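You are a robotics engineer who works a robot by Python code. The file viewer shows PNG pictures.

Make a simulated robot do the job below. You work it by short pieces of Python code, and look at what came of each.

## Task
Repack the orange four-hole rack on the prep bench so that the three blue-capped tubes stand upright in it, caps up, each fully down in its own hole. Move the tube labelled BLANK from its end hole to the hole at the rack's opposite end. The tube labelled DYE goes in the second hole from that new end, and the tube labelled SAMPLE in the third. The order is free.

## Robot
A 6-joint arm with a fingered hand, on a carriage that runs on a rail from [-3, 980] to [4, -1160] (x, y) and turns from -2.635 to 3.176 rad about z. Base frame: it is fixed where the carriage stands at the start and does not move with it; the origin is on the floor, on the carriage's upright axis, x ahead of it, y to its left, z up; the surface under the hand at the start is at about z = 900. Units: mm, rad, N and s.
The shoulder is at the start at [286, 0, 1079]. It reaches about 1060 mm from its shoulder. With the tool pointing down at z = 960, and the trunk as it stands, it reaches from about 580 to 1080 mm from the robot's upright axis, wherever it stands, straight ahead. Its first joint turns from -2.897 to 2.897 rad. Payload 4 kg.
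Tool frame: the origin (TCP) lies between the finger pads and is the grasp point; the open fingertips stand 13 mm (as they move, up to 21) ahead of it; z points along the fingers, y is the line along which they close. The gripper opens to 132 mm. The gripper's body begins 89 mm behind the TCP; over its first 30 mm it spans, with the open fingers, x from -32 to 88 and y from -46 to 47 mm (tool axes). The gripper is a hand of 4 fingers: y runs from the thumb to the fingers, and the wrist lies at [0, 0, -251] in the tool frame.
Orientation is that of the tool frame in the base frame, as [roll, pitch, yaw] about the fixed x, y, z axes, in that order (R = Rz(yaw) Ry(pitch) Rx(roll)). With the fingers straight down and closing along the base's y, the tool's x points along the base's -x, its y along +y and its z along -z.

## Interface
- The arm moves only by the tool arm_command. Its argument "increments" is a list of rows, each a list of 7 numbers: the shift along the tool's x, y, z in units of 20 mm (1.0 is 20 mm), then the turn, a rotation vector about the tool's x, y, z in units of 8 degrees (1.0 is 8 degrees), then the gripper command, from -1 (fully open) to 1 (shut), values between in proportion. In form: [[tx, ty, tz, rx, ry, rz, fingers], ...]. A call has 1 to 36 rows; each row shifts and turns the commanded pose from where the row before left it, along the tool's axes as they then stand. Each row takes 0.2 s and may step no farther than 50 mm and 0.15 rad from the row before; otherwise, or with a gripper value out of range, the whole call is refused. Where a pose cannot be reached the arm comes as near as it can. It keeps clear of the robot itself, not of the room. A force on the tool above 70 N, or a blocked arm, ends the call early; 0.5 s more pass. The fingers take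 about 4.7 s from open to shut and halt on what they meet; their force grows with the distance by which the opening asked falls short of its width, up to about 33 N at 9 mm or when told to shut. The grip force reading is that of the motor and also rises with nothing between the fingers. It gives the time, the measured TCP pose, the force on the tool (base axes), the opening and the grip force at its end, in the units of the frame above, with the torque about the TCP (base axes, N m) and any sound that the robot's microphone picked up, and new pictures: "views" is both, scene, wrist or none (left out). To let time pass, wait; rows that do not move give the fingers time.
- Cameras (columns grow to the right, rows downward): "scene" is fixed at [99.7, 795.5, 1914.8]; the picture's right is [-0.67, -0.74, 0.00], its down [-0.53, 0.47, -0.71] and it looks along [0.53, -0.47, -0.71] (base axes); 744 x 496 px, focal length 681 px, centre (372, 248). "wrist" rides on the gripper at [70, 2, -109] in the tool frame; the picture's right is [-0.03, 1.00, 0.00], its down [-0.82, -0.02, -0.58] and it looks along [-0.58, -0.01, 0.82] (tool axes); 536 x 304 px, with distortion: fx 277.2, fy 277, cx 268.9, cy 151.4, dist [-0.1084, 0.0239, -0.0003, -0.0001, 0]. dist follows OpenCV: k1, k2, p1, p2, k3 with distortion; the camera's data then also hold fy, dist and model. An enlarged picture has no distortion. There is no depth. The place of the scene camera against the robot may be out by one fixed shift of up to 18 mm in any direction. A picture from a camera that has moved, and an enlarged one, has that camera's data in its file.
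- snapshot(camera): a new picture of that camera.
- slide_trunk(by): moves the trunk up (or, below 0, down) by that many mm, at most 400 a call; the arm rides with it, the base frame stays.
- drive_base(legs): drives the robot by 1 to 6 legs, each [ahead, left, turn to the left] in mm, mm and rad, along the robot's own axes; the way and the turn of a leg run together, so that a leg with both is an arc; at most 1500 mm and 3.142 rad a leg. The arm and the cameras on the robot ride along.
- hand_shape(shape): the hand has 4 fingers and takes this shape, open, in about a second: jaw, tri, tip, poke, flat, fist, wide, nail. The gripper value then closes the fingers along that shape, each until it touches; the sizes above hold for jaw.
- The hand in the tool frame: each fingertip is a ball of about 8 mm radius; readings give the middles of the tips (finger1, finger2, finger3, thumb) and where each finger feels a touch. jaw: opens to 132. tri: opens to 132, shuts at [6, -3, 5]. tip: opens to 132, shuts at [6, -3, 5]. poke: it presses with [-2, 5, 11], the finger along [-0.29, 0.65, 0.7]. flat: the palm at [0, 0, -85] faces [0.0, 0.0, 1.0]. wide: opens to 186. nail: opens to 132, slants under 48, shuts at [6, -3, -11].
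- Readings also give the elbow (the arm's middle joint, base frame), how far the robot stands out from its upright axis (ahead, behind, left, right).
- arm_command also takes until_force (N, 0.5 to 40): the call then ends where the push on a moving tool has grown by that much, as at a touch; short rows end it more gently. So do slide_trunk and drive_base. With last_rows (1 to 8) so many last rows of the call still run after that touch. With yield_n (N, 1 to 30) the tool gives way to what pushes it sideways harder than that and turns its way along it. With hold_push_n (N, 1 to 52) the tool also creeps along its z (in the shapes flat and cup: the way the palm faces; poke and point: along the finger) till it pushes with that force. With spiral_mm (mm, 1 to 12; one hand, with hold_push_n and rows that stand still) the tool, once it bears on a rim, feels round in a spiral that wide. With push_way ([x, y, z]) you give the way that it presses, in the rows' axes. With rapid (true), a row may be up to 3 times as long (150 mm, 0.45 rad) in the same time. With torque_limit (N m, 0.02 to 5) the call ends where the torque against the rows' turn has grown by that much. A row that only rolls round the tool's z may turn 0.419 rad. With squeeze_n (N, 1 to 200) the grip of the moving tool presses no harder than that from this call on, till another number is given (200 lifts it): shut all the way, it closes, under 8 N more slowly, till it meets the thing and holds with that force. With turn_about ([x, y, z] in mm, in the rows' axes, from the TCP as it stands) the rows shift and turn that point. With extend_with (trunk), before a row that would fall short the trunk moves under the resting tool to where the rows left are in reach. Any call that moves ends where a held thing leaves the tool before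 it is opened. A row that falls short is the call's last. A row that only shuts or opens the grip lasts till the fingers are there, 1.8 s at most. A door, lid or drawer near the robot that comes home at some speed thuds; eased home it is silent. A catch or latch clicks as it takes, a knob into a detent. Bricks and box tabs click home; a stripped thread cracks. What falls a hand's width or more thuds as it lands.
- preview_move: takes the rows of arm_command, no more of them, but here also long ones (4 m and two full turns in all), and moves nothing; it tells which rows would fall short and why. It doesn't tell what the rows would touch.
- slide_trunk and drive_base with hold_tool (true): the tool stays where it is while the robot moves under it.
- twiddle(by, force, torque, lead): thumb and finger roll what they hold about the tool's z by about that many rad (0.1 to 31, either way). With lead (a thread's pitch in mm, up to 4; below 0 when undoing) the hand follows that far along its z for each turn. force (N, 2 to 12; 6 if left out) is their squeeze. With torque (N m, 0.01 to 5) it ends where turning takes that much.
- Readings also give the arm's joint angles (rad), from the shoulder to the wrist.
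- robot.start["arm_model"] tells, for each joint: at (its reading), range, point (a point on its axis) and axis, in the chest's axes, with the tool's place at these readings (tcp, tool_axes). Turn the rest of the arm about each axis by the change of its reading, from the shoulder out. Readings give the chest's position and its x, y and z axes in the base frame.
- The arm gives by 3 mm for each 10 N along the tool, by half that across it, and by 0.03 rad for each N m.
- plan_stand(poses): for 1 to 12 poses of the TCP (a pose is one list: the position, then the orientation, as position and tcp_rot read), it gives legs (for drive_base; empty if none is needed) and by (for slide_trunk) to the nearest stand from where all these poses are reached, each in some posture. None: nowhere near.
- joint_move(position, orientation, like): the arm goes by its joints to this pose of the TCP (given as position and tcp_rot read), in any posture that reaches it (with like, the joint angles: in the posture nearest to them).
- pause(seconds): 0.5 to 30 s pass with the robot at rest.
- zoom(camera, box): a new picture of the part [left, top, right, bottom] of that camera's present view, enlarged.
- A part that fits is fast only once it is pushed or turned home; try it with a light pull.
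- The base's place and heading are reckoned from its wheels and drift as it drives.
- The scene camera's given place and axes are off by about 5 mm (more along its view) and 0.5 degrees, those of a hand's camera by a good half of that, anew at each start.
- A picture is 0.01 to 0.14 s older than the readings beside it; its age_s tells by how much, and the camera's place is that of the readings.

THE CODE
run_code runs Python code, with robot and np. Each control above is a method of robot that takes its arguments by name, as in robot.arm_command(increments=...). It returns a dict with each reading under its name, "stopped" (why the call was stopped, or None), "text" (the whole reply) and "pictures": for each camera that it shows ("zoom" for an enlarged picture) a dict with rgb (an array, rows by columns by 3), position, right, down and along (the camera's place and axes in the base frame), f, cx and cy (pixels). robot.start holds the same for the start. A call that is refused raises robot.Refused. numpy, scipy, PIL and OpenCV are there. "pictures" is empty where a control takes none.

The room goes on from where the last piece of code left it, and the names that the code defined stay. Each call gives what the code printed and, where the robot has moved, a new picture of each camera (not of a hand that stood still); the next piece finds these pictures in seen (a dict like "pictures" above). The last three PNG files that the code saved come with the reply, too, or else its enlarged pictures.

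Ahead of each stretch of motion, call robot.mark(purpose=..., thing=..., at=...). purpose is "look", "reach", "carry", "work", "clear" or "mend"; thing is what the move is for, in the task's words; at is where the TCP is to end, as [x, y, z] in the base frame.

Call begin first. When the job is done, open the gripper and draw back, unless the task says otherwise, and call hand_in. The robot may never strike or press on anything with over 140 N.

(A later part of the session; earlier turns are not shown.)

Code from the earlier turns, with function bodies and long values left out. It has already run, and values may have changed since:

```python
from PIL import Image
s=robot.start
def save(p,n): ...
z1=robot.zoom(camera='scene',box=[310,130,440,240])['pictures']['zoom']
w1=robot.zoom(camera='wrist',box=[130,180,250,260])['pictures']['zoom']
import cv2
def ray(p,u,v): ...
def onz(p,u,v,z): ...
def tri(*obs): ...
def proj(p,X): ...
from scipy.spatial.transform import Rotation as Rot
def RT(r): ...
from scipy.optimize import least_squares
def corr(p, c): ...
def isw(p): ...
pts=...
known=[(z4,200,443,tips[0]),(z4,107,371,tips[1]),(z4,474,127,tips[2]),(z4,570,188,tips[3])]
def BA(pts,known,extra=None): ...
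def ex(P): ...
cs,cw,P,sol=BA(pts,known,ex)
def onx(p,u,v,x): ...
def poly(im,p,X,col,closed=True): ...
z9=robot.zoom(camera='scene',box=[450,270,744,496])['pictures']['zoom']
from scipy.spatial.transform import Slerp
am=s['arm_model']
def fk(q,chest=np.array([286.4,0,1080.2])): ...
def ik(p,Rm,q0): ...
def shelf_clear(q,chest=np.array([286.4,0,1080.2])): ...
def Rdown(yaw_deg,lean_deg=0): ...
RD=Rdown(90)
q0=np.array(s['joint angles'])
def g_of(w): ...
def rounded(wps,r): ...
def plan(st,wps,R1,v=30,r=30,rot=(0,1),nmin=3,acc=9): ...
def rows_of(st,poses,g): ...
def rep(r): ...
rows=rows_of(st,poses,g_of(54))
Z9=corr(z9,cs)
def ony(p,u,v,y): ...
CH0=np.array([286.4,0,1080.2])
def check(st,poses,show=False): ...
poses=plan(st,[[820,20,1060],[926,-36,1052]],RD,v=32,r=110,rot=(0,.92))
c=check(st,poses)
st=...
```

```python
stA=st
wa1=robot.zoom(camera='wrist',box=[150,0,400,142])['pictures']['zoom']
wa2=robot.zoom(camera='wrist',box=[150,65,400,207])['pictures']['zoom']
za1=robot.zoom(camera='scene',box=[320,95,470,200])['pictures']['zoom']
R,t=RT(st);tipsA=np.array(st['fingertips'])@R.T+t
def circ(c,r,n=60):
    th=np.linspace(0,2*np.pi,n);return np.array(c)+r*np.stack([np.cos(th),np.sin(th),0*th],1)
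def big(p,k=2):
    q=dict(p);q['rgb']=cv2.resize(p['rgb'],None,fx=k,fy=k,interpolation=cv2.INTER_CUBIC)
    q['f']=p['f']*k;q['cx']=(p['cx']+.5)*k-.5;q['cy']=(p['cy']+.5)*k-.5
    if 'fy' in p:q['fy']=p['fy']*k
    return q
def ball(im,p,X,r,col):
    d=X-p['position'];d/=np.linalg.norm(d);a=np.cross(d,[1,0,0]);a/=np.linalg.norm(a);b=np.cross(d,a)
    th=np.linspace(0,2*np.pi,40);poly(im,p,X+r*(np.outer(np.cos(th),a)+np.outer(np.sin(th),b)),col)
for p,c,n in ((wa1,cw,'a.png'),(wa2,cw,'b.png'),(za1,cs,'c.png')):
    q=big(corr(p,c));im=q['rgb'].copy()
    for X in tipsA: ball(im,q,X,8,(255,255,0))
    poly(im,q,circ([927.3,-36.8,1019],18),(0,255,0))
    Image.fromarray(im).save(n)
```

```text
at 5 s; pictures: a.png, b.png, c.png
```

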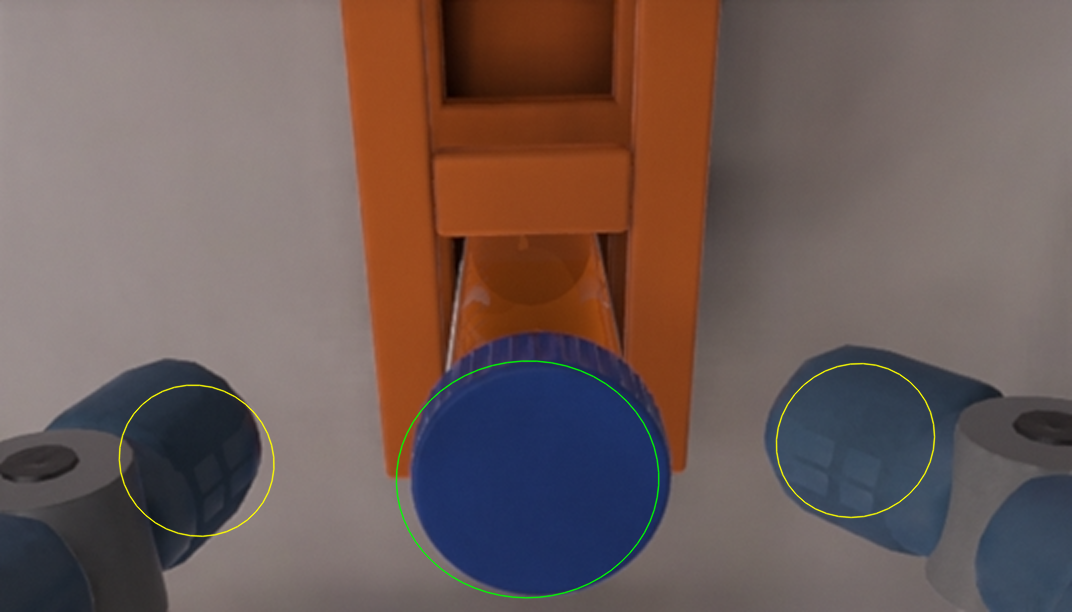

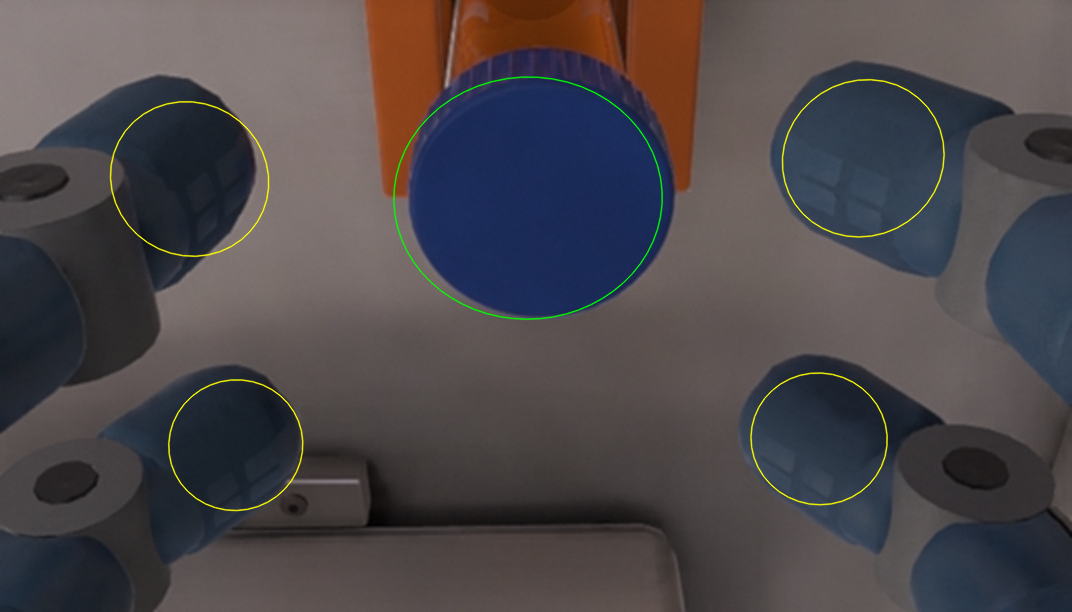

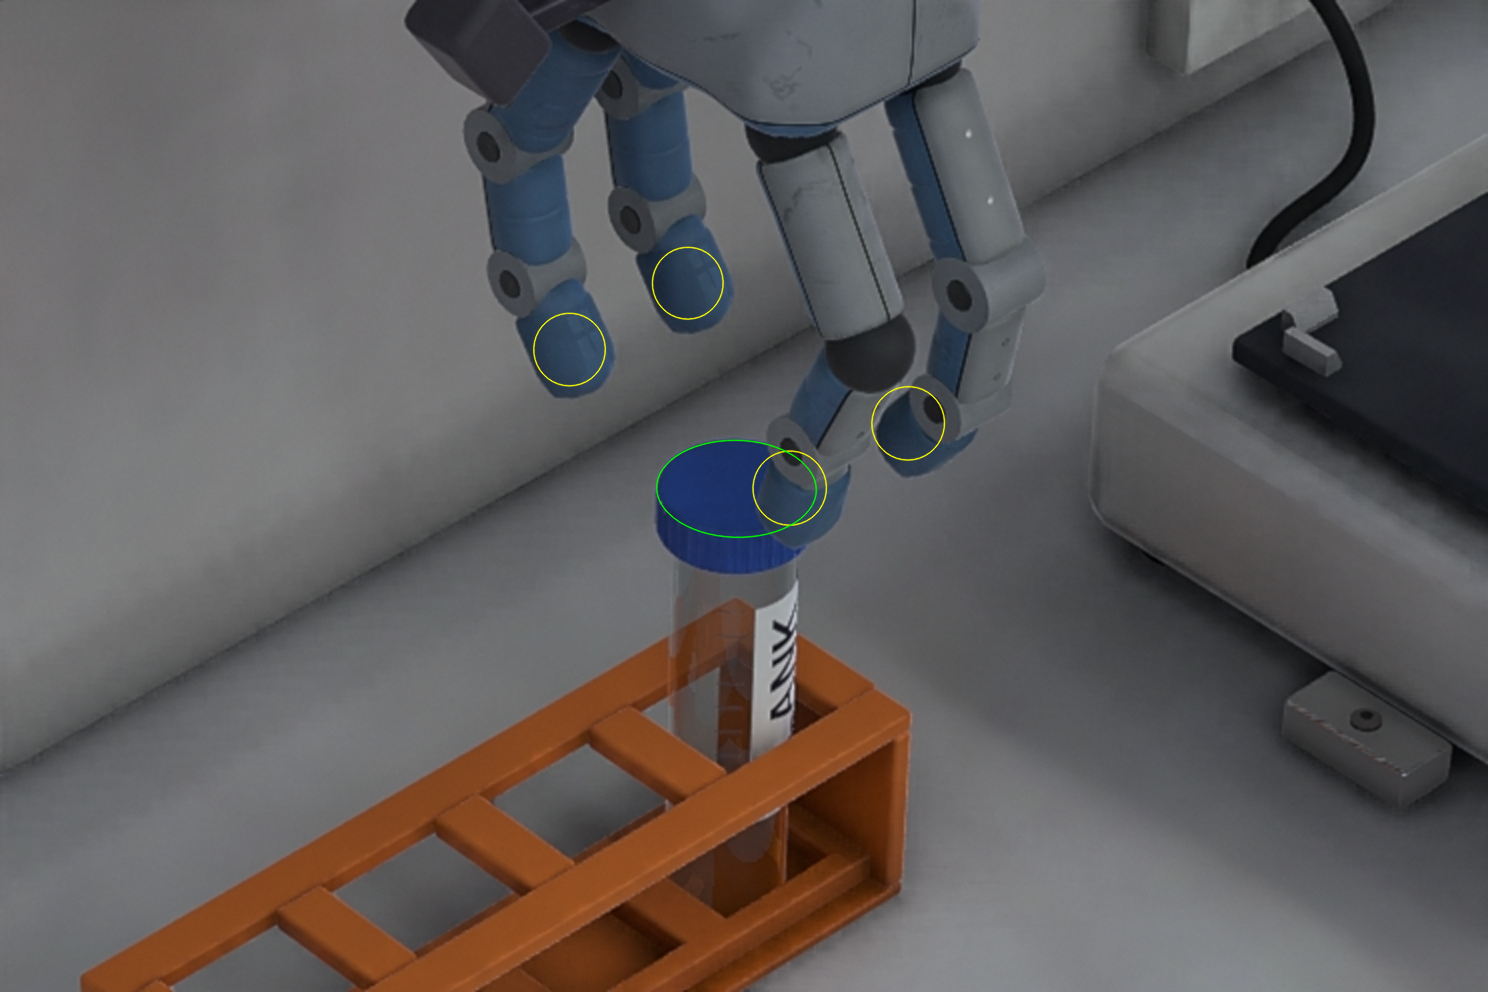

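```python
A1,A2,C1=big(wa1),big(wa2),big(za1)
pts.update({
 'e1':[(A1,388,478),(C1,911,712)],
 'e2':[(A1,686,471),(C1,737,598)],
 'b1':[(A1,434,152),(C1,685,794),(w1,159,171)],
 'b2':[(A1,630,148),(C1,590,731),(w1,172,213)],
 'b3':[(A1,438,236),(C1,725,770),(w1,129,172)],
 'b4':[(A1,629,232),(C1,630,706),(w1,146,214)],
 'bcap':[(A1,541,480),(C1,736,487)],
})
def BA2(pts,known,extra,lat):
    names=list(pts)
    x0=np.r_[cs,cw,np.concatenate([tri(*[(corr(p,cw if isw(p) else cs),u,v) for p,u,v in pts[n]])[0] for n in names])]
    def f(x):
        cs,cw=x[:6],x[6:12];P=dict(zip(names,x[12:].reshape(-1,3)))
        r=[cs[:3]/12,cs[3:]/0.009,cw[:3]/2.5,cw[3:]/0.005]
        for n in names:
            for p,u,v in pts[n]:
                q=corr(p,cw if isw(p) else cs);d=np.linalg.norm(P[n]-q['position'])
                r.append((proj(q,P[n])[0]-[u,v])*d/p['f']/0.7)
        for p,u,v,X in known:
            q=corr(p,cw if isw(p) else cs);d=np.linalg.norm(X-q['position'])
            r.append((proj(q,X)[0]-[u,v])*d/p['f']/1.5)
        for p,u,X in lat:
            q=corr(p,cw);d=np.linalg.norm(X-q['position'])
            r.append([(proj(q,X)[0,0]-u)*d/p['f']/0.4])
        r.append(np.array(extra(P)))
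        return np.concatenate(r)
    sol=least_squares(f,x0)
    return sol.x[:6],sol.x[6:12],dict(zip(names,sol.x[12:].reshape(-1,3))),sol
known2=known+[(C1,570,355,tipsA[0]),(C1,689,289,tipsA[1]),(C1,915,433,tipsA[2]),(C1,798,503,tipsA[3])]
lat=[(A1,513,t+R@[18,0,5]),(A2,520.5,t+R@[-18,0,5])]
def ex2(P): return ex(P)+[(P[k][2]-P['r1'][2])/.7 for k in('e1','e2','b1','b2','b3','b4')]
cs,cw,P,sol=BA2(pts,known2,ex2,lat)
print(cs[:3],np.degrees(cs[3:]),cw[:3],np.degrees(cw[3:]),sol.cost)
for k,v in P.items(): print(k,v)
print(sol.fun)
```

```text
[11.97 13.52  5.99] [-0.1   0.22  0.36] [ 1.02 -0.71  0.46] [-0.05 -0.21 -0.28] 14.533160351869013
scap [ 737.23  203.05 1016.95]
sbot [737.15 203.08 901.68]
dbot [677.9  539.06 902.07]
r1 [957.56 135.31 956.53]
r2 [899.08 135.44 956.97]
r3 [900.22 134.89 901.89]
tr1 [624.02 195.35 940.83]
tr2 [613.09 317.48 941.02]
e1 [900.35 -67.53 956.45]
e2 [959.31 -67.3  956.33]
b1 [913.33  -6.97 956.57]
b2 [945.89  -7.6  956.48]
b3 [913.37 -20.91 956.7 ]
b4 [946.38 -21.16 956.48]
bcap [ 929.85  -37.   1019.91]
[ 1.    1.13  0.5  -0.19  0.43  0.69  0.41 -0.28  0.18 -0.17 -0.72 -0.98  0.29 -0.14  0.35 -0.16  0.73  0.12  0.43  0.89 -0.08  0.25 -0.16  0.02  0.13 -0.1
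  0.14  0.03 -0.35  1.66 -0.97  0.99 -0.34 -0.15 -0.19 -0.38 -0.48 -0.55 -0.06 -0.62 -0.91 -0.41 -0.42 -0.83 -0.05 -0.17  0.08 -0.23 -0.4   0.06 -0.33 -0.39
  0.19 -0.57 -0.4   0.84 -1.19  0.34 -0.28  0.41 -0.1  -0.48  0.56 -0.19  0.44 -0.13  0.89  0.01  0.48  0.   -0.1   0.22  0.33 -0.71  0.71 -0.29 -0.16  0.41
 -0.39  0.22  0.41 -0.73  1.18  0.27  0.31  0.89 -0.4   0.34  0.78  0.47  0.63  0.45 -0.31 -0.3  -0.49 -1.1   0.41  0.08 -0.39 -0.21  0.34  0.17 -0.05 -0.44
 -0.19 -0.11 -0.28  0.06 -0.07  0.24 -0.07]
at 5 s; pictures: none, as the robot has not moved
```

```python
robot.mark(purpose='reach',thing='tube labelled BLANK',at=[929.8,-37.2,1018.5])
poses=plan(st,[[929.8,-37.2,1040],[929.8,-37.2,1018.5]],RD,v=12,r=10,acc=6)
st=robot.arm_command(increments=rows_of(st,poses,g_of(44)));rep(st)
if st['stopped'] is None and np.linalg.norm(np.array(st['position'])-[929.8,-37.2,1018.5])<2:
    st=robot.arm_command(increments=[[0,0,0,0,0,0,1]],squeeze_n=12);print(st['text'])
robot.zoom(camera='scene',box=[320,95,470,200]);robot.zoom(camera='wrist',box=[150,45,400,207]);
```

```text
stopped None
time 6.7
position [927.3, -37.1, 1017.8]
tcp_rot [3.141, 0.002, 1.573]
wrist_force [1.2, 0.3, 0.0]
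torque [0.0, 0.03, 0.01]
gripper_width 43.8
finger_force 0.2
fingertips [[17.8, 28.8, 5.3], [-17.3, 29.9, 5.5], [-17.8, -30.3, 4.9], [18.0, -29.9, 4.3]]
joint angles [0.059, 0.546, 0.0, 1.353, -0.002, 1.243, -0.061]
chest position [307.1, 0.4, 1009.5]
shelf 56.3
at 7 s; pictures: scene, wrist, 028_zoom.png, 029_zoom.png
```

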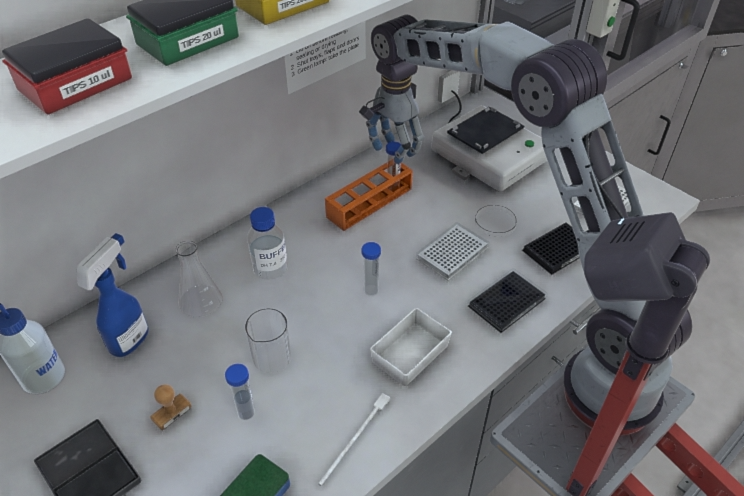

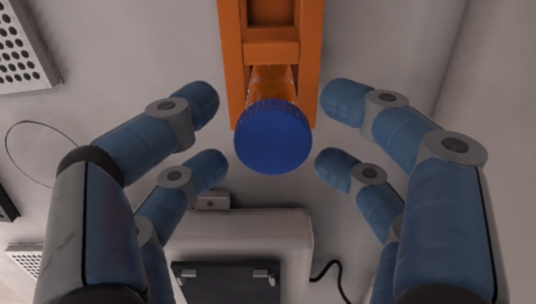

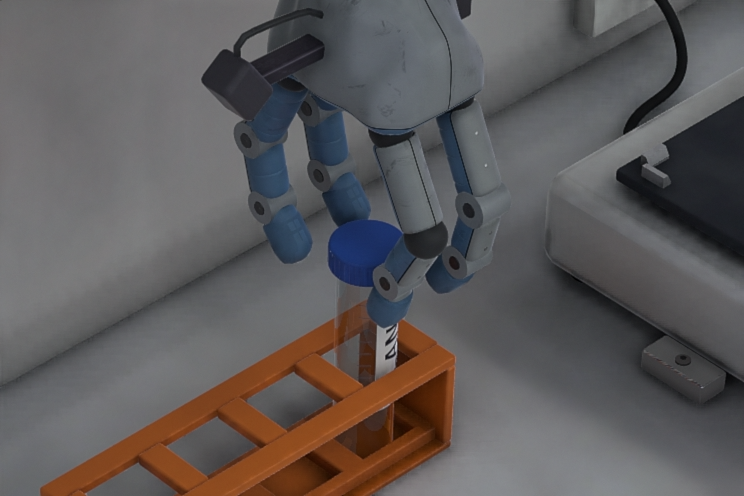

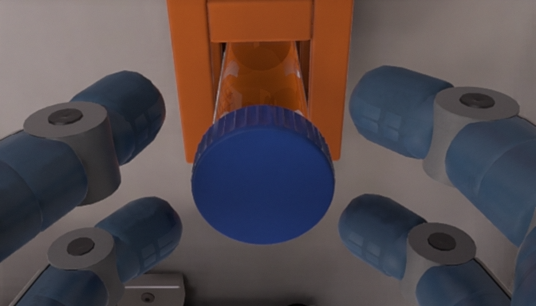

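```python
def cap_fit(p,c,x0,Rax=np.eye(3),fixz=None,r=17.9,h=12):
    # fits a cylinder (top centre x0) to the blue silhouette
    q=corr(p,c);im=cv2.GaussianBlur(p['rgb'].astype(np.float32),(0,0),1.0)
    m=((im[...,2]>1.62*im[...,1])&(im[...,2]>1.7*im[...,0])&(im[...,2]>45)).astype(np.uint8)
    m=cv2.morphologyEx(m,cv2.MORPH_OPEN,np.ones((5,5),np.uint8))
    n,lab=cv2.connectedComponents(m);u,v=np.round(proj(q,np.array(x0))[0]).astype(int)
    m=(lab==lab[v,u]).astype(np.uint8)
    cn=max(cv2.findContours(m,cv2.RETR_EXTERNAL,cv2.CHAIN_APPROX_NONE)[0],key=len)[:,0].astype(float)
    ang=np.linspace(0,2*np.pi,48,endpoint=False);D=np.stack([np.cos(ang),np.sin(ang)],1)
    sup=(cn@D.T).max(0)+.5
    def model(x):
        c0=x[:3];return proj(q,np.r_[circ(c0,x[3]-.8,90),circ(c0-[0,0,1],x[3],90),circ(c0-[0,0,h],x[3],90)])
    def f(x): return np.r_[(model(x)@D.T).max(0)-sup,(x[2]-fixz)*50 if fixz is not None else (x[3]-r)*100]
    so=least_squares(f,np.r_[x0,r],loss='soft_l1')
    return so.x,np.abs(so.fun).mean()
wb=robot.zoom(camera='wrist',box=[150,45,400,207])['pictures']['zoom']
for h in (11,12,13):
    print(h,cap_fit(wa2,cw,[929,-37,1019.5],fixz=1019.5,h=h),cap_fit(wb,cw,[929,-37,1019.5],fixz=1019.5,h=h),cap_fit(z1,cs,[929,-37,1019.5],fixz=1019.5,h=h))
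R,t=RT(st);print(R.T@(wb['position']-t),t,wb['position'])
RA,tA=RT(stA);print(RA.T@(wa1['position']-tA))
```

```text
11 (array([ 929.75,  -39.23, 1019.5 ,   17.23]), np.float64(1.5943386895331522)) (array([ 931.61,  -40.08, 1019.5 ,   17.97]), np.float64(0.8339205494342523)) (array([ 930.92,  -38.34, 1019.5 ,   17.66]), np.float64(0.29324921697356077))
12 (array([ 929.74,  -39.37, 1019.5 ,   17.14]), np.float64(1.7742314743180227)) (array([ 931.6 ,  -40.28, 1019.5 ,   17.87]), np.float64(0.7506169086569974)) (array([ 931.38,  -38.8 , 1019.5 ,   17.39]), np.float64(0.17998305032409623))
13 (array([ 929.73,  -39.52, 1019.5 ,   17.05]), np.float64(1.96143623328679)) (array([ 931.58,  -40.52, 1019.5 ,   17.75]), np.float64(0.8036263504322226)) (array([ 931.86,  -39.27, 1019.5 ,   17.12]), np.float64(0.3946159071562431))
[  68.67    4.02 -108.74] [ 927.3  -37.1 1017.8] [ 931.1   31.8 1126.4]
[  68.89    0.42 -106.94]
at 7 s; pictures: 031_zoom.png
```

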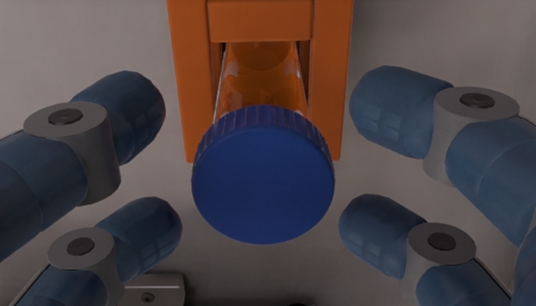

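```python
cmd={'R':RD.copy(),'p':np.array([929.0,-37.7,1017.7])}
hist=[]
def cst():
    d=dict(st);d['position']=cmd['p'].copy();d['tcp_rot']=Rot.from_matrix(cmd['R']).as_euler('xyz');return d
def run(poses,g,**kw):
    global st
    st=robot.arm_command(increments=rows_of(cst(),poses,g),**kw)
    if st['stopped'] is None:
        cmd['p'],cmd['R']=np.array(poses[-1][0],float),poses[-1][1]
        hist.append(np.array(st['position'])-cmd['p'])
    rep(st);print('cmd',cmd['p'],'err',np.array(st['position'])-cmd['p'])
    return st['stopped'] is None
w0=s['pictures']['wrist'];R00=np.array(am['tool_axes']).T
CAM_A=R00.T@np.stack([w0['right'],w0['down'],w0['along']],1);CAM_P=np.array([70,1.8,-108.7])
def at_pose(p,Rm,pos):
    q=dict(p);q['position']=pos+Rm@CAM_P;q['right'],q['down'],q['along']=(Rm@CAM_A).T;return q
run([(cmd['p'],RD)],1,squeeze_n=12);print(st['text'])
zc=robot.zoom(camera='scene',box=[330,115,460,205])['pictures']['zoom'];wc_=robot.zoom(camera='wrist',box=[150,45,400,207])['pictures']['zoom']
print(wc_['position'],at_pose(wc_,cmd['R'],cmd['p'])['position'])
```

```text
stopped None
time 8.7
position [927.2, -37.1, 1017.9]
tcp_rot [3.141, 0.002, 1.573]
wrist_force [-0.3, 0.0, -0.2]
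torque [0.02, -0.01, -0.02]
gripper_width 13.4
finger_force 11.7
fingertips [[18.2, 15.9, 3.6], [-17.9, 15.9, 4.1], [-17.8, -11.9, 3.4], [18.9, -11.1, 4.6]]
joint angles [0.059, 0.546, 0.0, 1.353, -0.002, 1.243, -0.061]
chest position [307.1, 0.4, 1009.5]
shelf 56.3
cmd [ 929.   -37.7 1017.7] err [-1.8  0.6  0.2]
time: 8.7
position: [927.2, -37.1, 1017.9]
tcp_rot: [3.141, 0.002, 1.573]
wrist_force: [-0.3, 0.0, -0.2]
mean force: [-0.07, 0.01, 0.17]
torque: [0.02, -0.01, -0.02]
gripper_width: 13.4
finger_force: 11.7
shape: jaw
fingertips: [[18.2, 15.9, 3.6], [-17.9, 15.9, 4.1], [-17.8, -11.9, 3.4], [18.9, -11.1, 4.6]]
touch: [[14.2, 11.3, 4.0], [-13.7, 12.9, 3.7], [-14.1, -8.3, 4.0], [15.1, -7.9, 3.6]]
joint angles: [0.059, 0.546, 0.0, 1.353, -0.002, 1.243, -0.061]
elbow: [562.9, -13.2, 1353.1]
joints allow a turn about the tool's z of: [2.967, -2.793]
trunk travel left (down, up): [-325.0, 303.0]
robot x, y, heading: [-2.8, 4.5, -0.005]
stands out: [986.0, 300.0, 1210.0, 1391.0]
chest position: [307.1, 0.4, 1009.5]
chest axes: [[1.0, 0.0, 0.0], [0.0, 1.0, 0.0], [0.0, 0.0, 1.0]]
[ 931.1   31.9 1126.4] [ 930.8   32.3 1126.4]
at 9 s; pictures: scene, wrist, 033_zoom.png, 034_zoom.png
```

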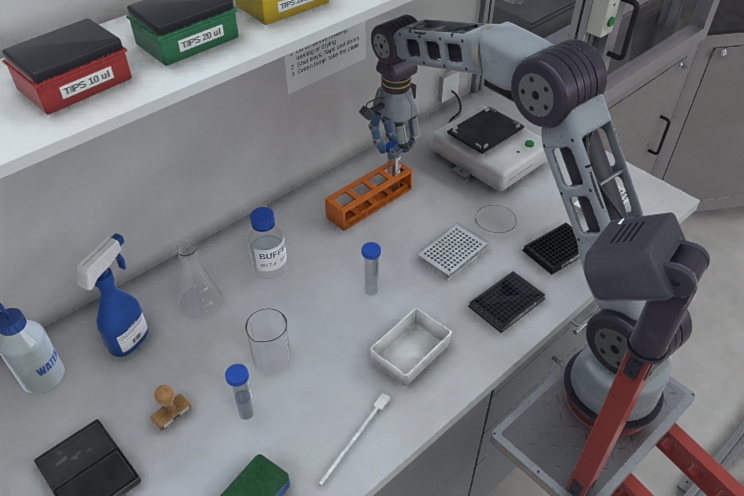

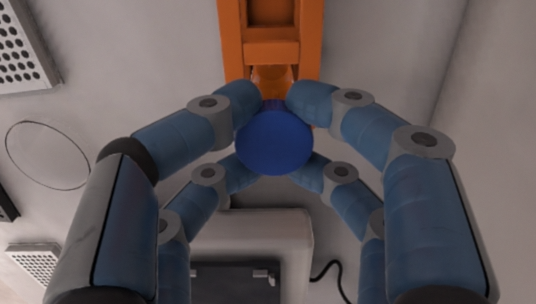

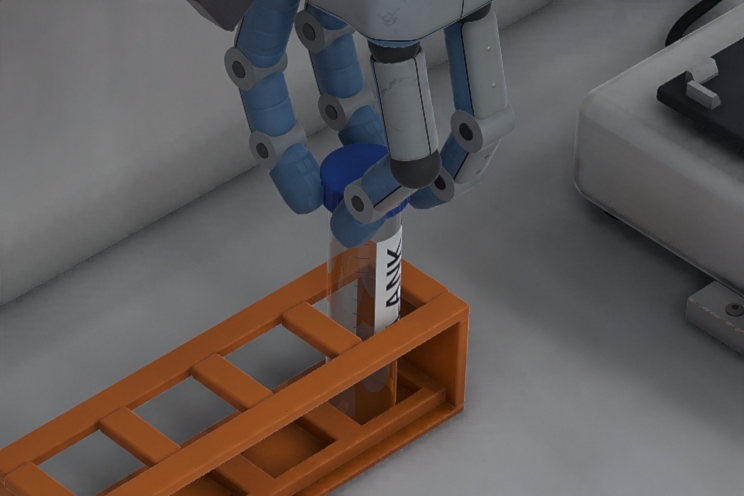

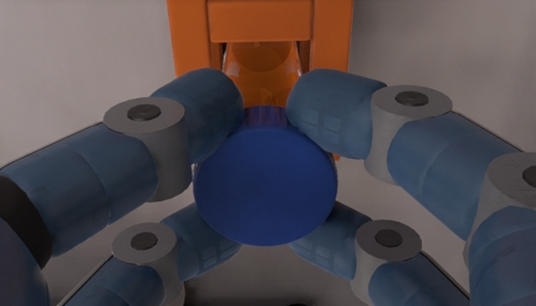

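```python
def seg(p0,R0,wps,R1,**kw):
    return plan({'position':p0,'tcp_rot':Rot.from_matrix(R0).as_euler('xyz')},wps,R1,**kw)
robot.mark(purpose='carry',thing='tube labelled BLANK',at=[927.3,105.6,1018])
p1=cmd['p']+[0,0,62];p2=np.array([927.3,105.6,1077.5])
poses=seg(cmd['p'],RD,[p1],RD,v=14,acc=5)+seg(p1,RD,[p2],RD,v=28,acc=8)
c=check(st,poses);print(len(poses),c)
if c>12: run(poses,1);print(st['text'])
zd=robot.zoom(camera='scene',box=[290,130,420,235])['pictures']['zoom'];wd=robot.zoom(camera='wrist',box=[180,0,360,110])['pictures']['zoom']
print(wd['position'],at_pose(wd,cmd['R'],cmd['p'])['position'])
```

```text
16 12.706653812906854
stopped None
time 12.4
position [927.2, 104.6, 1077.8]
tcp_rot [-3.14, -0.01, 1.571]
wrist_force [0.0, -0.6, -0.1]
torque [0.02, 0.02, -0.02]
gripper_width 13.4
finger_force 12.1
fingertips [[18.2, 15.9, 3.6], [-17.9, 15.9, 4.1], [-17.8, -11.9, 3.4], [18.9, -11.1, 4.6]]
joint angles [-0.162, 0.538, 0.0, 1.204, 0.009, 1.398, 0.161]
chest position [307.1, 0.4, 1009.5]
shelf 15.4
cmd [ 927.3  105.6 1077.5] err [-0.1 -1.   0.3]
time: 12.4
position: [927.2, 104.6, 1077.8]
tcp_rot: [-3.14, -0.01, 1.571]
wrist_force: [0.0, -0.6, -0.1]
torque: [0.02, 0.02, -0.02]
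gripper_width: 13.4
finger_force: 12.1
shape: jaw
fingertips: [[18.2, 15.9, 3.6], [-17.9, 15.9, 4.1], [-17.8, -11.9, 3.4], [18.9, -11.1, 4.6]]
touch: [[13.7, 11.6, 3.6], [-13.8, 11.4, 3.8], [-13.8, -7.8, 3.8], [14.9, -8.0, 3.9]]
joint angles: [-0.162, 0.538, 0.0, 1.204, 0.009, 1.398, 0.161]
elbow: [553.1, 39.6, 1351.5]
joints allow a turn about the tool's z of: [2.793, -3.142]
trunk travel left (down, up): [-325.0, 303.0]
robot x, y, heading: [-2.8, 4.5, -0.005]
stands out: [984.0, 300.0, 1210.0, 1391.0]
chest position: [307.1, 0.4, 1009.5]
chest axes: [[1.0, 0.0, 0.0], [0.0, 1.0, 0.0], [0.0, 0.0, 1.0]]
[ 928.8  172.6 1187.1] [ 929.1  175.6 1186.2]
at 12 s; pictures: scene, wrist, 037_zoom.png, 038_zoom.png
```

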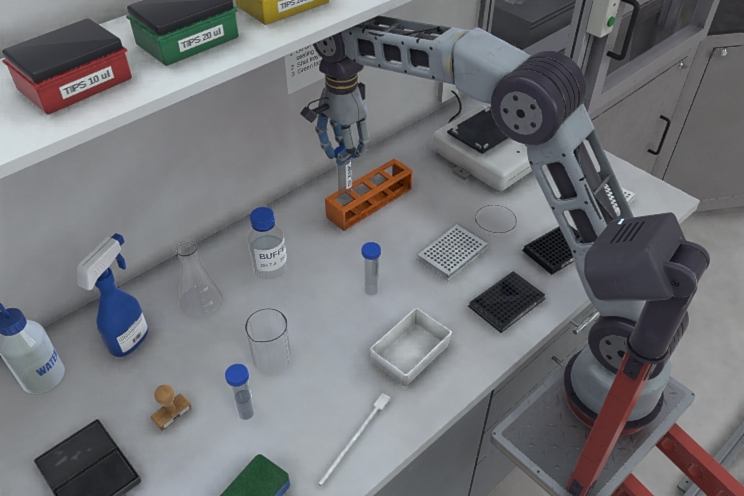

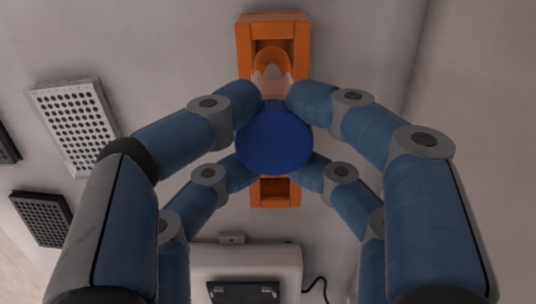

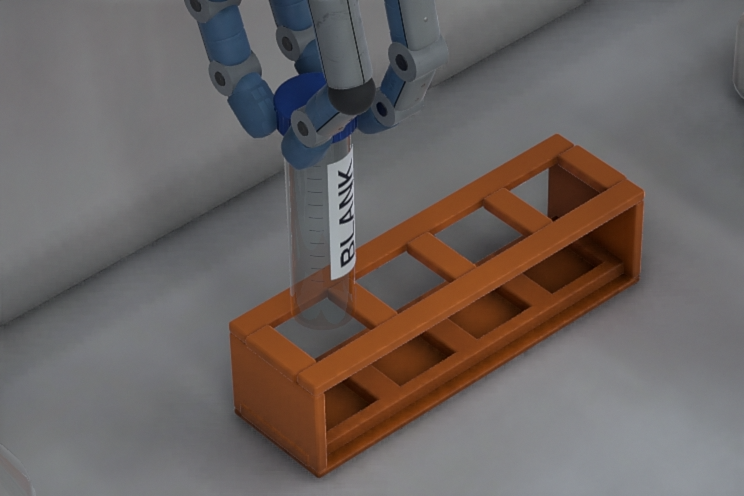

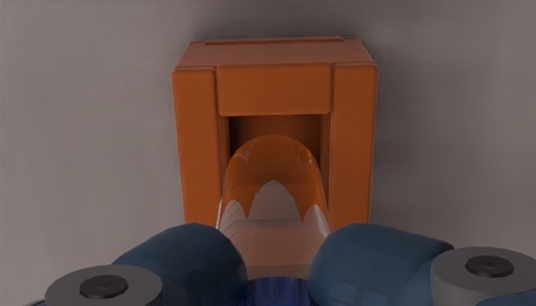

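```python
HY=[105.6,57.8,10.0,-37.8];HX=[928.5,928.9,929.2,929.6]
def sq(i,z=956.5,a=16.8): return np.array([[HX[i]+sx*a,HY[i]+sy*a,z] for sx,sy in((1,1),(1,-1),(-1,-1),(-1,1))])
def views(i,foot,overlay=True):
    S=corr(s['pictures']['scene'],cs);u,v=proj(S,np.array([HX[i],HY[i],968]))[0]
    a=robot.zoom(camera='scene',box=[u-48,v-32,u+48,v+32])['pictures']['zoom']
    b=robot.zoom(camera='wrist',box=[217,17,327,82])['pictures']['zoom']
    out=[]
    for p,c,n in((a,cs,'a.png'),(b,cw,'b.png')):
        q=big(corr(p,c));im=np.clip(q['rgb']*1.5,0,255).astype(np.uint8)
        if overlay:
            for X in proj(q,sq(i)): cv2.circle(im,tuple(int(round(x)) for x in X),3,(0,255,0),-1)
            for X in proj(q,circ(foot,14.6,25)): cv2.circle(im,tuple(int(round(x)) for x in X),2,(0,255,255),-1)
        Image.fromarray(im).save(n);out.append(q)
    return out
QS,QW=views(0,[929,105.6,964.3])
```

```text
at 12 s; pictures: a.png, b.png
```

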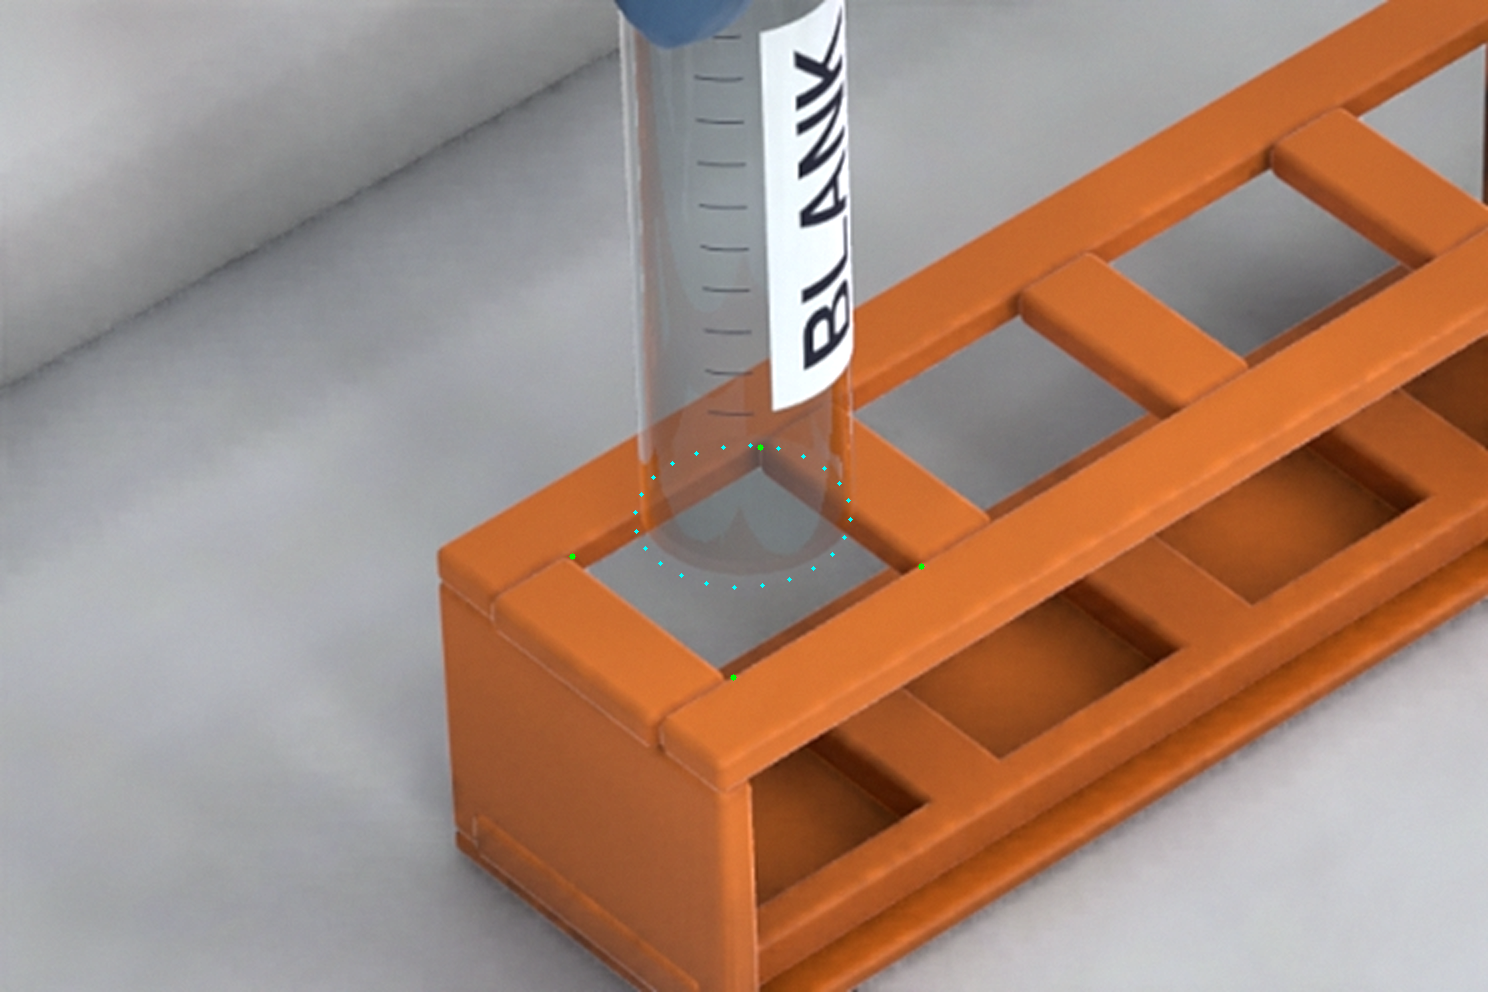

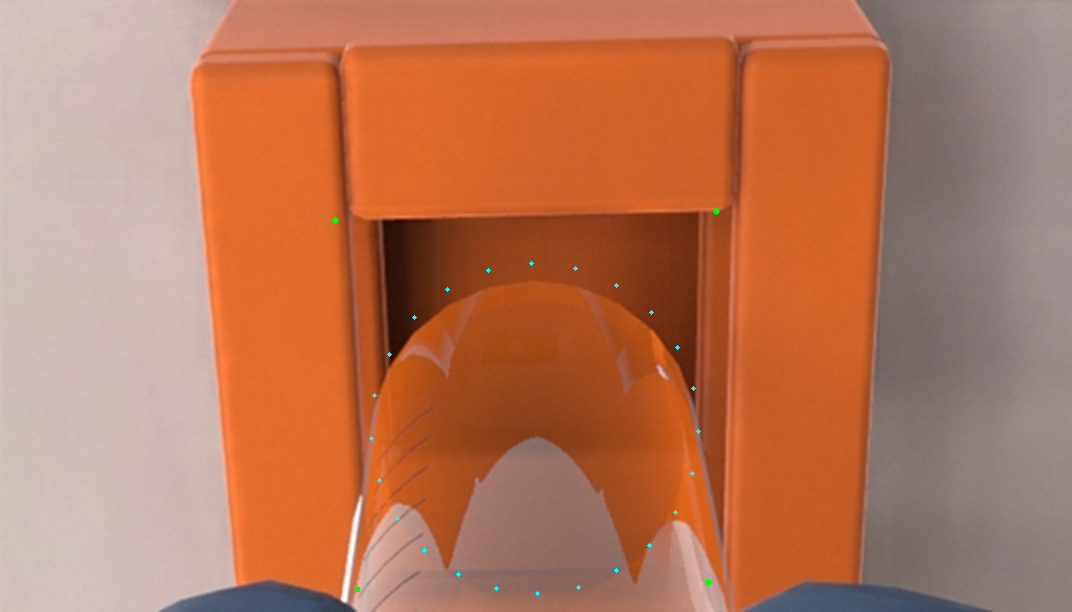

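```python
robot.mark(purpose='carry',thing='tube labelled BLANK',at=[927.7,106.6,1016])
poses=seg(cmd['p'],RD,[[927.7,106.6,1073],[927.5,106.4,1015.5]],RD,v=5,acc=4,r=2)
run(poses,1,until_force=4);print(st['text'])
ze=robot.zoom(camera='scene',box=[290,140,420,235])['pictures']['zoom'];we=robot.zoom(camera='wrist',box=[150,0,400,180])['pictures']['zoom']
print(we['position'],at_pose(we,cmd['R'],cmd['p'])['position'])
```

```text
stopped stopped in row 14: the force on the tool changed by as much as was asked; the commanded pose now lies on the row's line, as far along as the tool got
time 15.6
position [929.1, 105.8, 1022.8]
tcp_rot [-3.14, -0.01, 1.571]
wrist_force [-0.4, -0.5, 0.2]
torque [-0.03, 0.01, 0.0]
gripper_width 13.3
finger_force 11.9
fingertips [[18.2, 15.9, 3.6], [-17.9, 15.9, 4.1], [-17.5, -11.8, 4.9], [18.9, -11.1, 4.6]]
joint angles [-0.166, 0.56, 0.0, 1.312, 0.009, 1.269, 0.162]
chest position [307.1, 0.4, 1009.5]
shelf 52.7
cmd [ 927.3  105.6 1077.5] err [  1.8   0.2 -54.7]
time: 15.6
position: [929.1, 105.8, 1022.8]
tcp_rot: [-3.14, -0.01, 1.571]
wrist_force: [-0.4, -0.5, 0.2]
torque: [-0.03, 0.01, 0.0]
gripper_width: 13.3
finger_force: 11.9
shape: jaw
fingertips: [[18.2, 15.9, 3.6], [-17.9, 15.9, 4.1], [-17.5, -11.8, 4.9], [18.9, -11.1, 4.6]]
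touch: [[14.4, 11.4, 3.8], [-14.0, 12.2, 4.1], [-13.6, -8.1, 5.2], [15.4, -7.6, 4.1]]
joint angles: [-0.166, 0.56, 0.0, 1.312, 0.009, 1.269, 0.162]
elbow: [561.6, 42.6, 1347.2]
joints allow a turn about the tool's z of: [2.793, -3.142]
trunk travel left (down, up): [-325.0, 303.0]
robot x, y, heading: [-2.8, 4.5, -0.005]
stands out: [985.0, 300.0, 1210.0, 1391.0]
chest position: [307.1, 0.4, 1009.5]
chest axes: [[1.0, 0.0, 0.0], [0.0, 1.0, 0.0], [0.0, 0.0, 1.0]]
stopped in row 14: the force on the tool changed by as much as was asked; the commanded pose now lies on the row's line, as far along as the tool got
[ 929.1  174.2 1131.7] [ 929.1  175.6 1186.2]
at 16 s; pictures: scene, wrist, 043_zoom.png, 044_zoom.png
```

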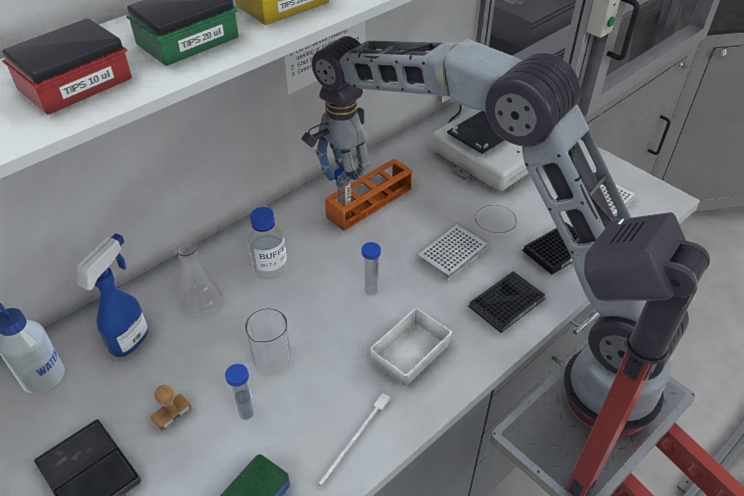

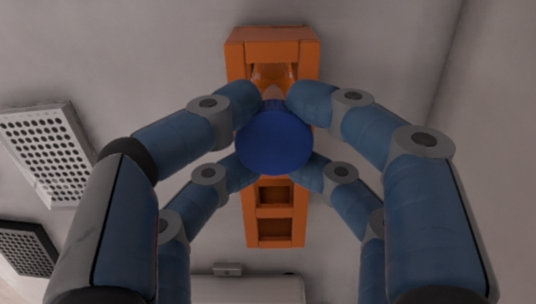

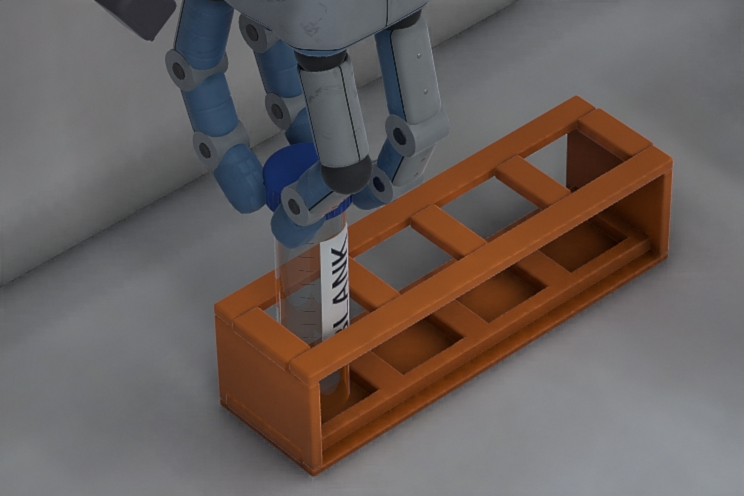

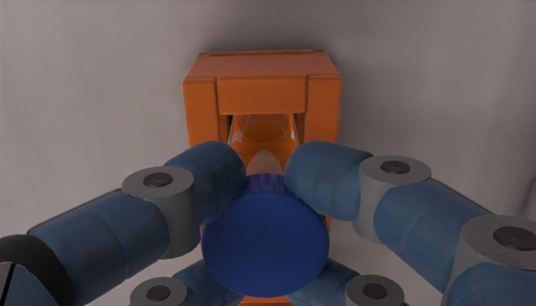

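```python
print([round(p[2],1) for p,_ in poses])
S=corr(s['pictures']['scene'],cs)
u,v=proj(S,np.array([HX[0],HY[0]-15,925]))[0]
a=robot.zoom(camera='scene',box=[u-39,v-26,u+39,v+26])['pictures']['zoom']
q=big(corr(a,cs));im=np.clip(q['rgb']*2.0,0,255).astype(np.uint8)
for X in proj(q,sq(0)): cv2.circle(im,tuple(int(round(x)) for x in X),3,(0,255,0),-1)
for X in proj(q,sq(1,918,16.3)): cv2.circle(im,tuple(int(round(x)) for x in X),3,(0,0,255),-1)
for X in proj(q,circ([928.5,105.6,909],14.6,25)): cv2.circle(im,tuple(int(round(x)) for x in X),2,(0,255,255),-1)
Image.fromarray(im).save('a.png')
b=robot.zoom(camera='wrist',box=[227,45,317,100])['pictures']['zoom']
Image.fromarray(np.clip(big(b)['rgb']*2.0,0,255).astype(np.uint8)).save('b.png')
```

```text
[np.float64(1075.3), np.float64(1070.5), np.float64(1065.7), np.float64(1060.9), np.float64(1056.1), np.float64(1051.3), np.float64(1046.6), np.float64(1041.8), np.float64(1037.0), np.float64(1032.2), np.float64(1027.4), np.float64(1022.6), np.float64(1017.8), np.float64(1015.5)]
at 16 s; pictures: a.png, b.png
```

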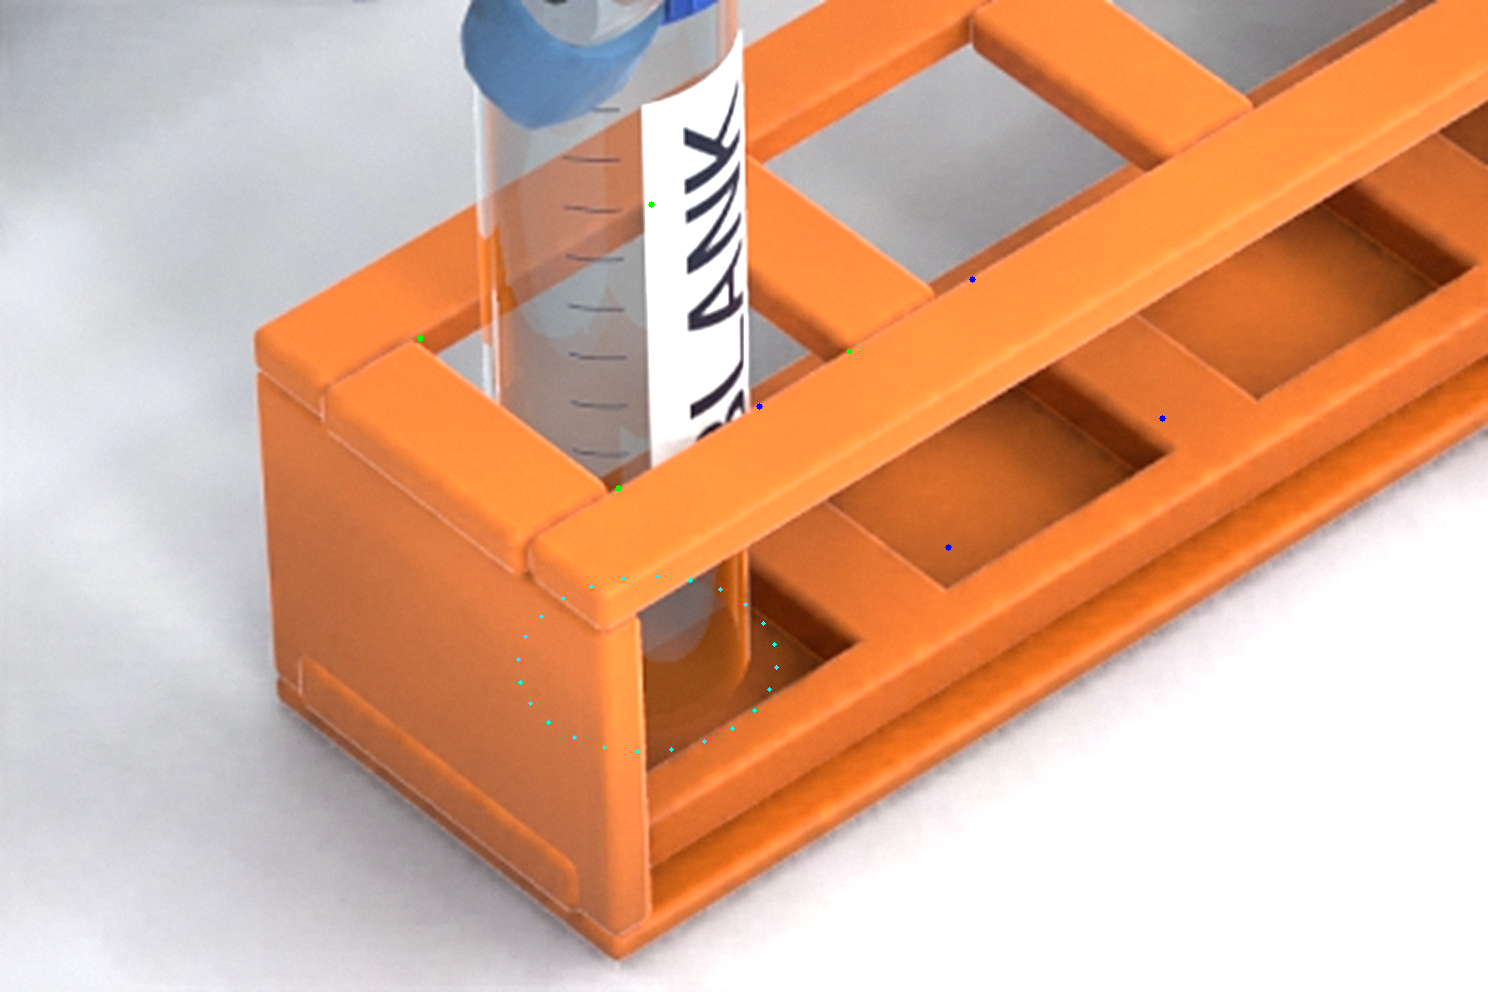

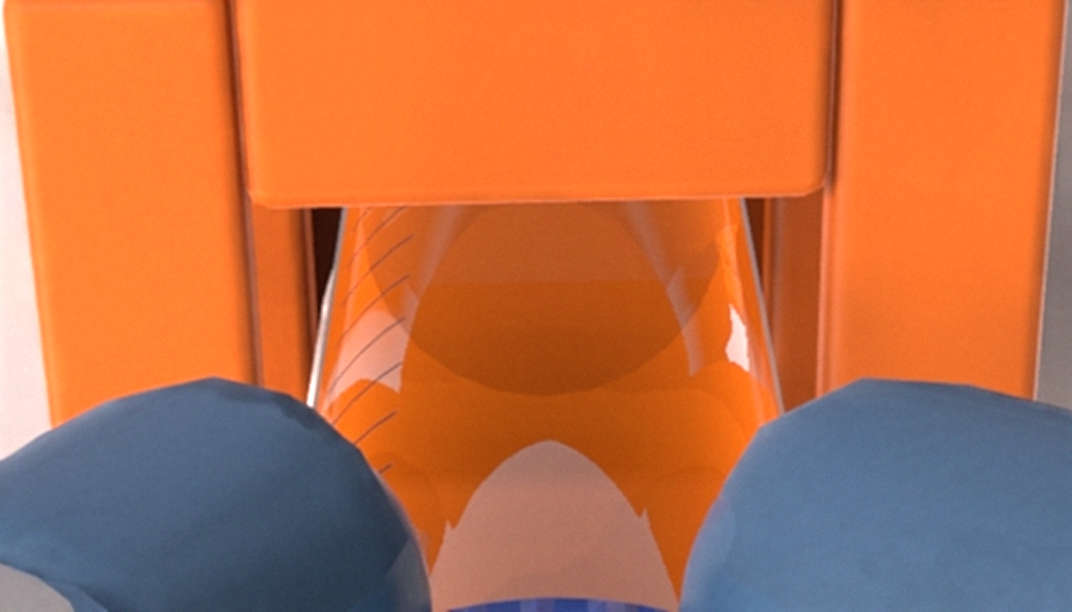

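```python
cmd['p']=np.array([927.5,106.4,1022.5])
robot.mark(purpose='carry',thing='tube labelled BLANK',at=[927.2,103.4,1016.5])
poses=[(np.array(p,float),RD) for p in ([927.2,103.4,1023],[927.2,103.4,1022],[927.2,103.4,1019.5],[927.2,103.4,1017],[927.2,103.4,1015])]
run(poses,1,until_force=4);print(st['text'])
def lowview(i,foot=None):
    u,v=proj(S,np.array([HX[i],HY[i]-5,935]))[0]
    a=robot.zoom(camera='scene',box=[u-45,v-30,u+45,v+30])['pictures']['zoom']
    q=big(corr(a,cs));im=np.clip(q['rgb']*1.8,0,255).astype(np.uint8)
    for X in proj(q,sq(i)): cv2.circle(im,tuple(int(round(x)) for x in X),3,(0,255,0),-1)
    for X in proj(q,circ([HX[i],HY[i],904.5] if foot is None else foot,14.3,25)): cv2.circle(im,tuple(int(round(x)) for x in X),2,(0,255,255),-1)
    Image.fromarray(im).save('a.png');return q
q=lowview(0)
b=robot.zoom(camera='wrist',box=[227,45,317,100])['pictures']['zoom'];print(b['position'])
Image.fromarray(np.clip(big(b)['rgb']*2.0,0,255).astype(np.uint8)).save('b.png')
```

```text
stopped None
time 17.1
position [927.9, 103.0, 1016.8]
tcp_rot [3.141, -0.01, 1.571]
wrist_force [-0.1, 0.2, 0.8]
torque [0.0, -0.02, 0.0]
gripper_width 13.2
finger_force 11.9
fingertips [[18.2, 15.9, 3.6], [-17.9, 15.9, 4.1], [-17.5, -11.8, 4.9], [18.3, -10.7, 4.3]]
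joint angles [-0.162, 0.562, 0.0, 1.328, 0.009, 1.25, 0.157]
chest position [307.1, 0.4, 1009.5]
shelf 57.3
cmd [ 927.2  103.4 1015. ] err [ 0.7 -0.4  1.8]
time: 17.1
position: [927.9, 103.0, 1016.8]
tcp_rot: [3.141, -0.01, 1.571]
wrist_force: [-0.1, 0.2, 0.8]
torque: [0.0, -0.02, 0.0]
gripper_width: 13.2
finger_force: 11.9
shape: jaw
fingertips: [[18.2, 15.9, 3.6], [-17.9, 15.9, 4.1], [-17.5, -11.8, 4.9], [18.3, -10.7, 4.3]]
touch: [[14.8, 11.5, 4.2], [-14.3, 11.9, 3.5], [-13.5, -8.1, 4.4], [14.4, -7.8, 4.7]]
joint angles: [-0.162, 0.562, 0.0, 1.328, 0.009, 1.25, 0.157]
elbow: [565.1, 43.1, 1346.3]
joints allow a turn about the tool's z of: [2.793, -3.142]
trunk travel left (down, up): [-325.0, 303.0]
robot x, y, heading: [-2.8, 4.5, -0.005]
stands out: [985.0, 300.0, 1210.0, 1391.0]
chest position: [307.1, 0.4, 1009.5]
chest axes: [[1.0, 0.0, 0.0], [0.0, 1.0, 0.0], [0.0, 0.0, 1.0]]
[ 931.   171.8 1126. ]
at 17 s; pictures: scene, wrist, a.png, b.png
```

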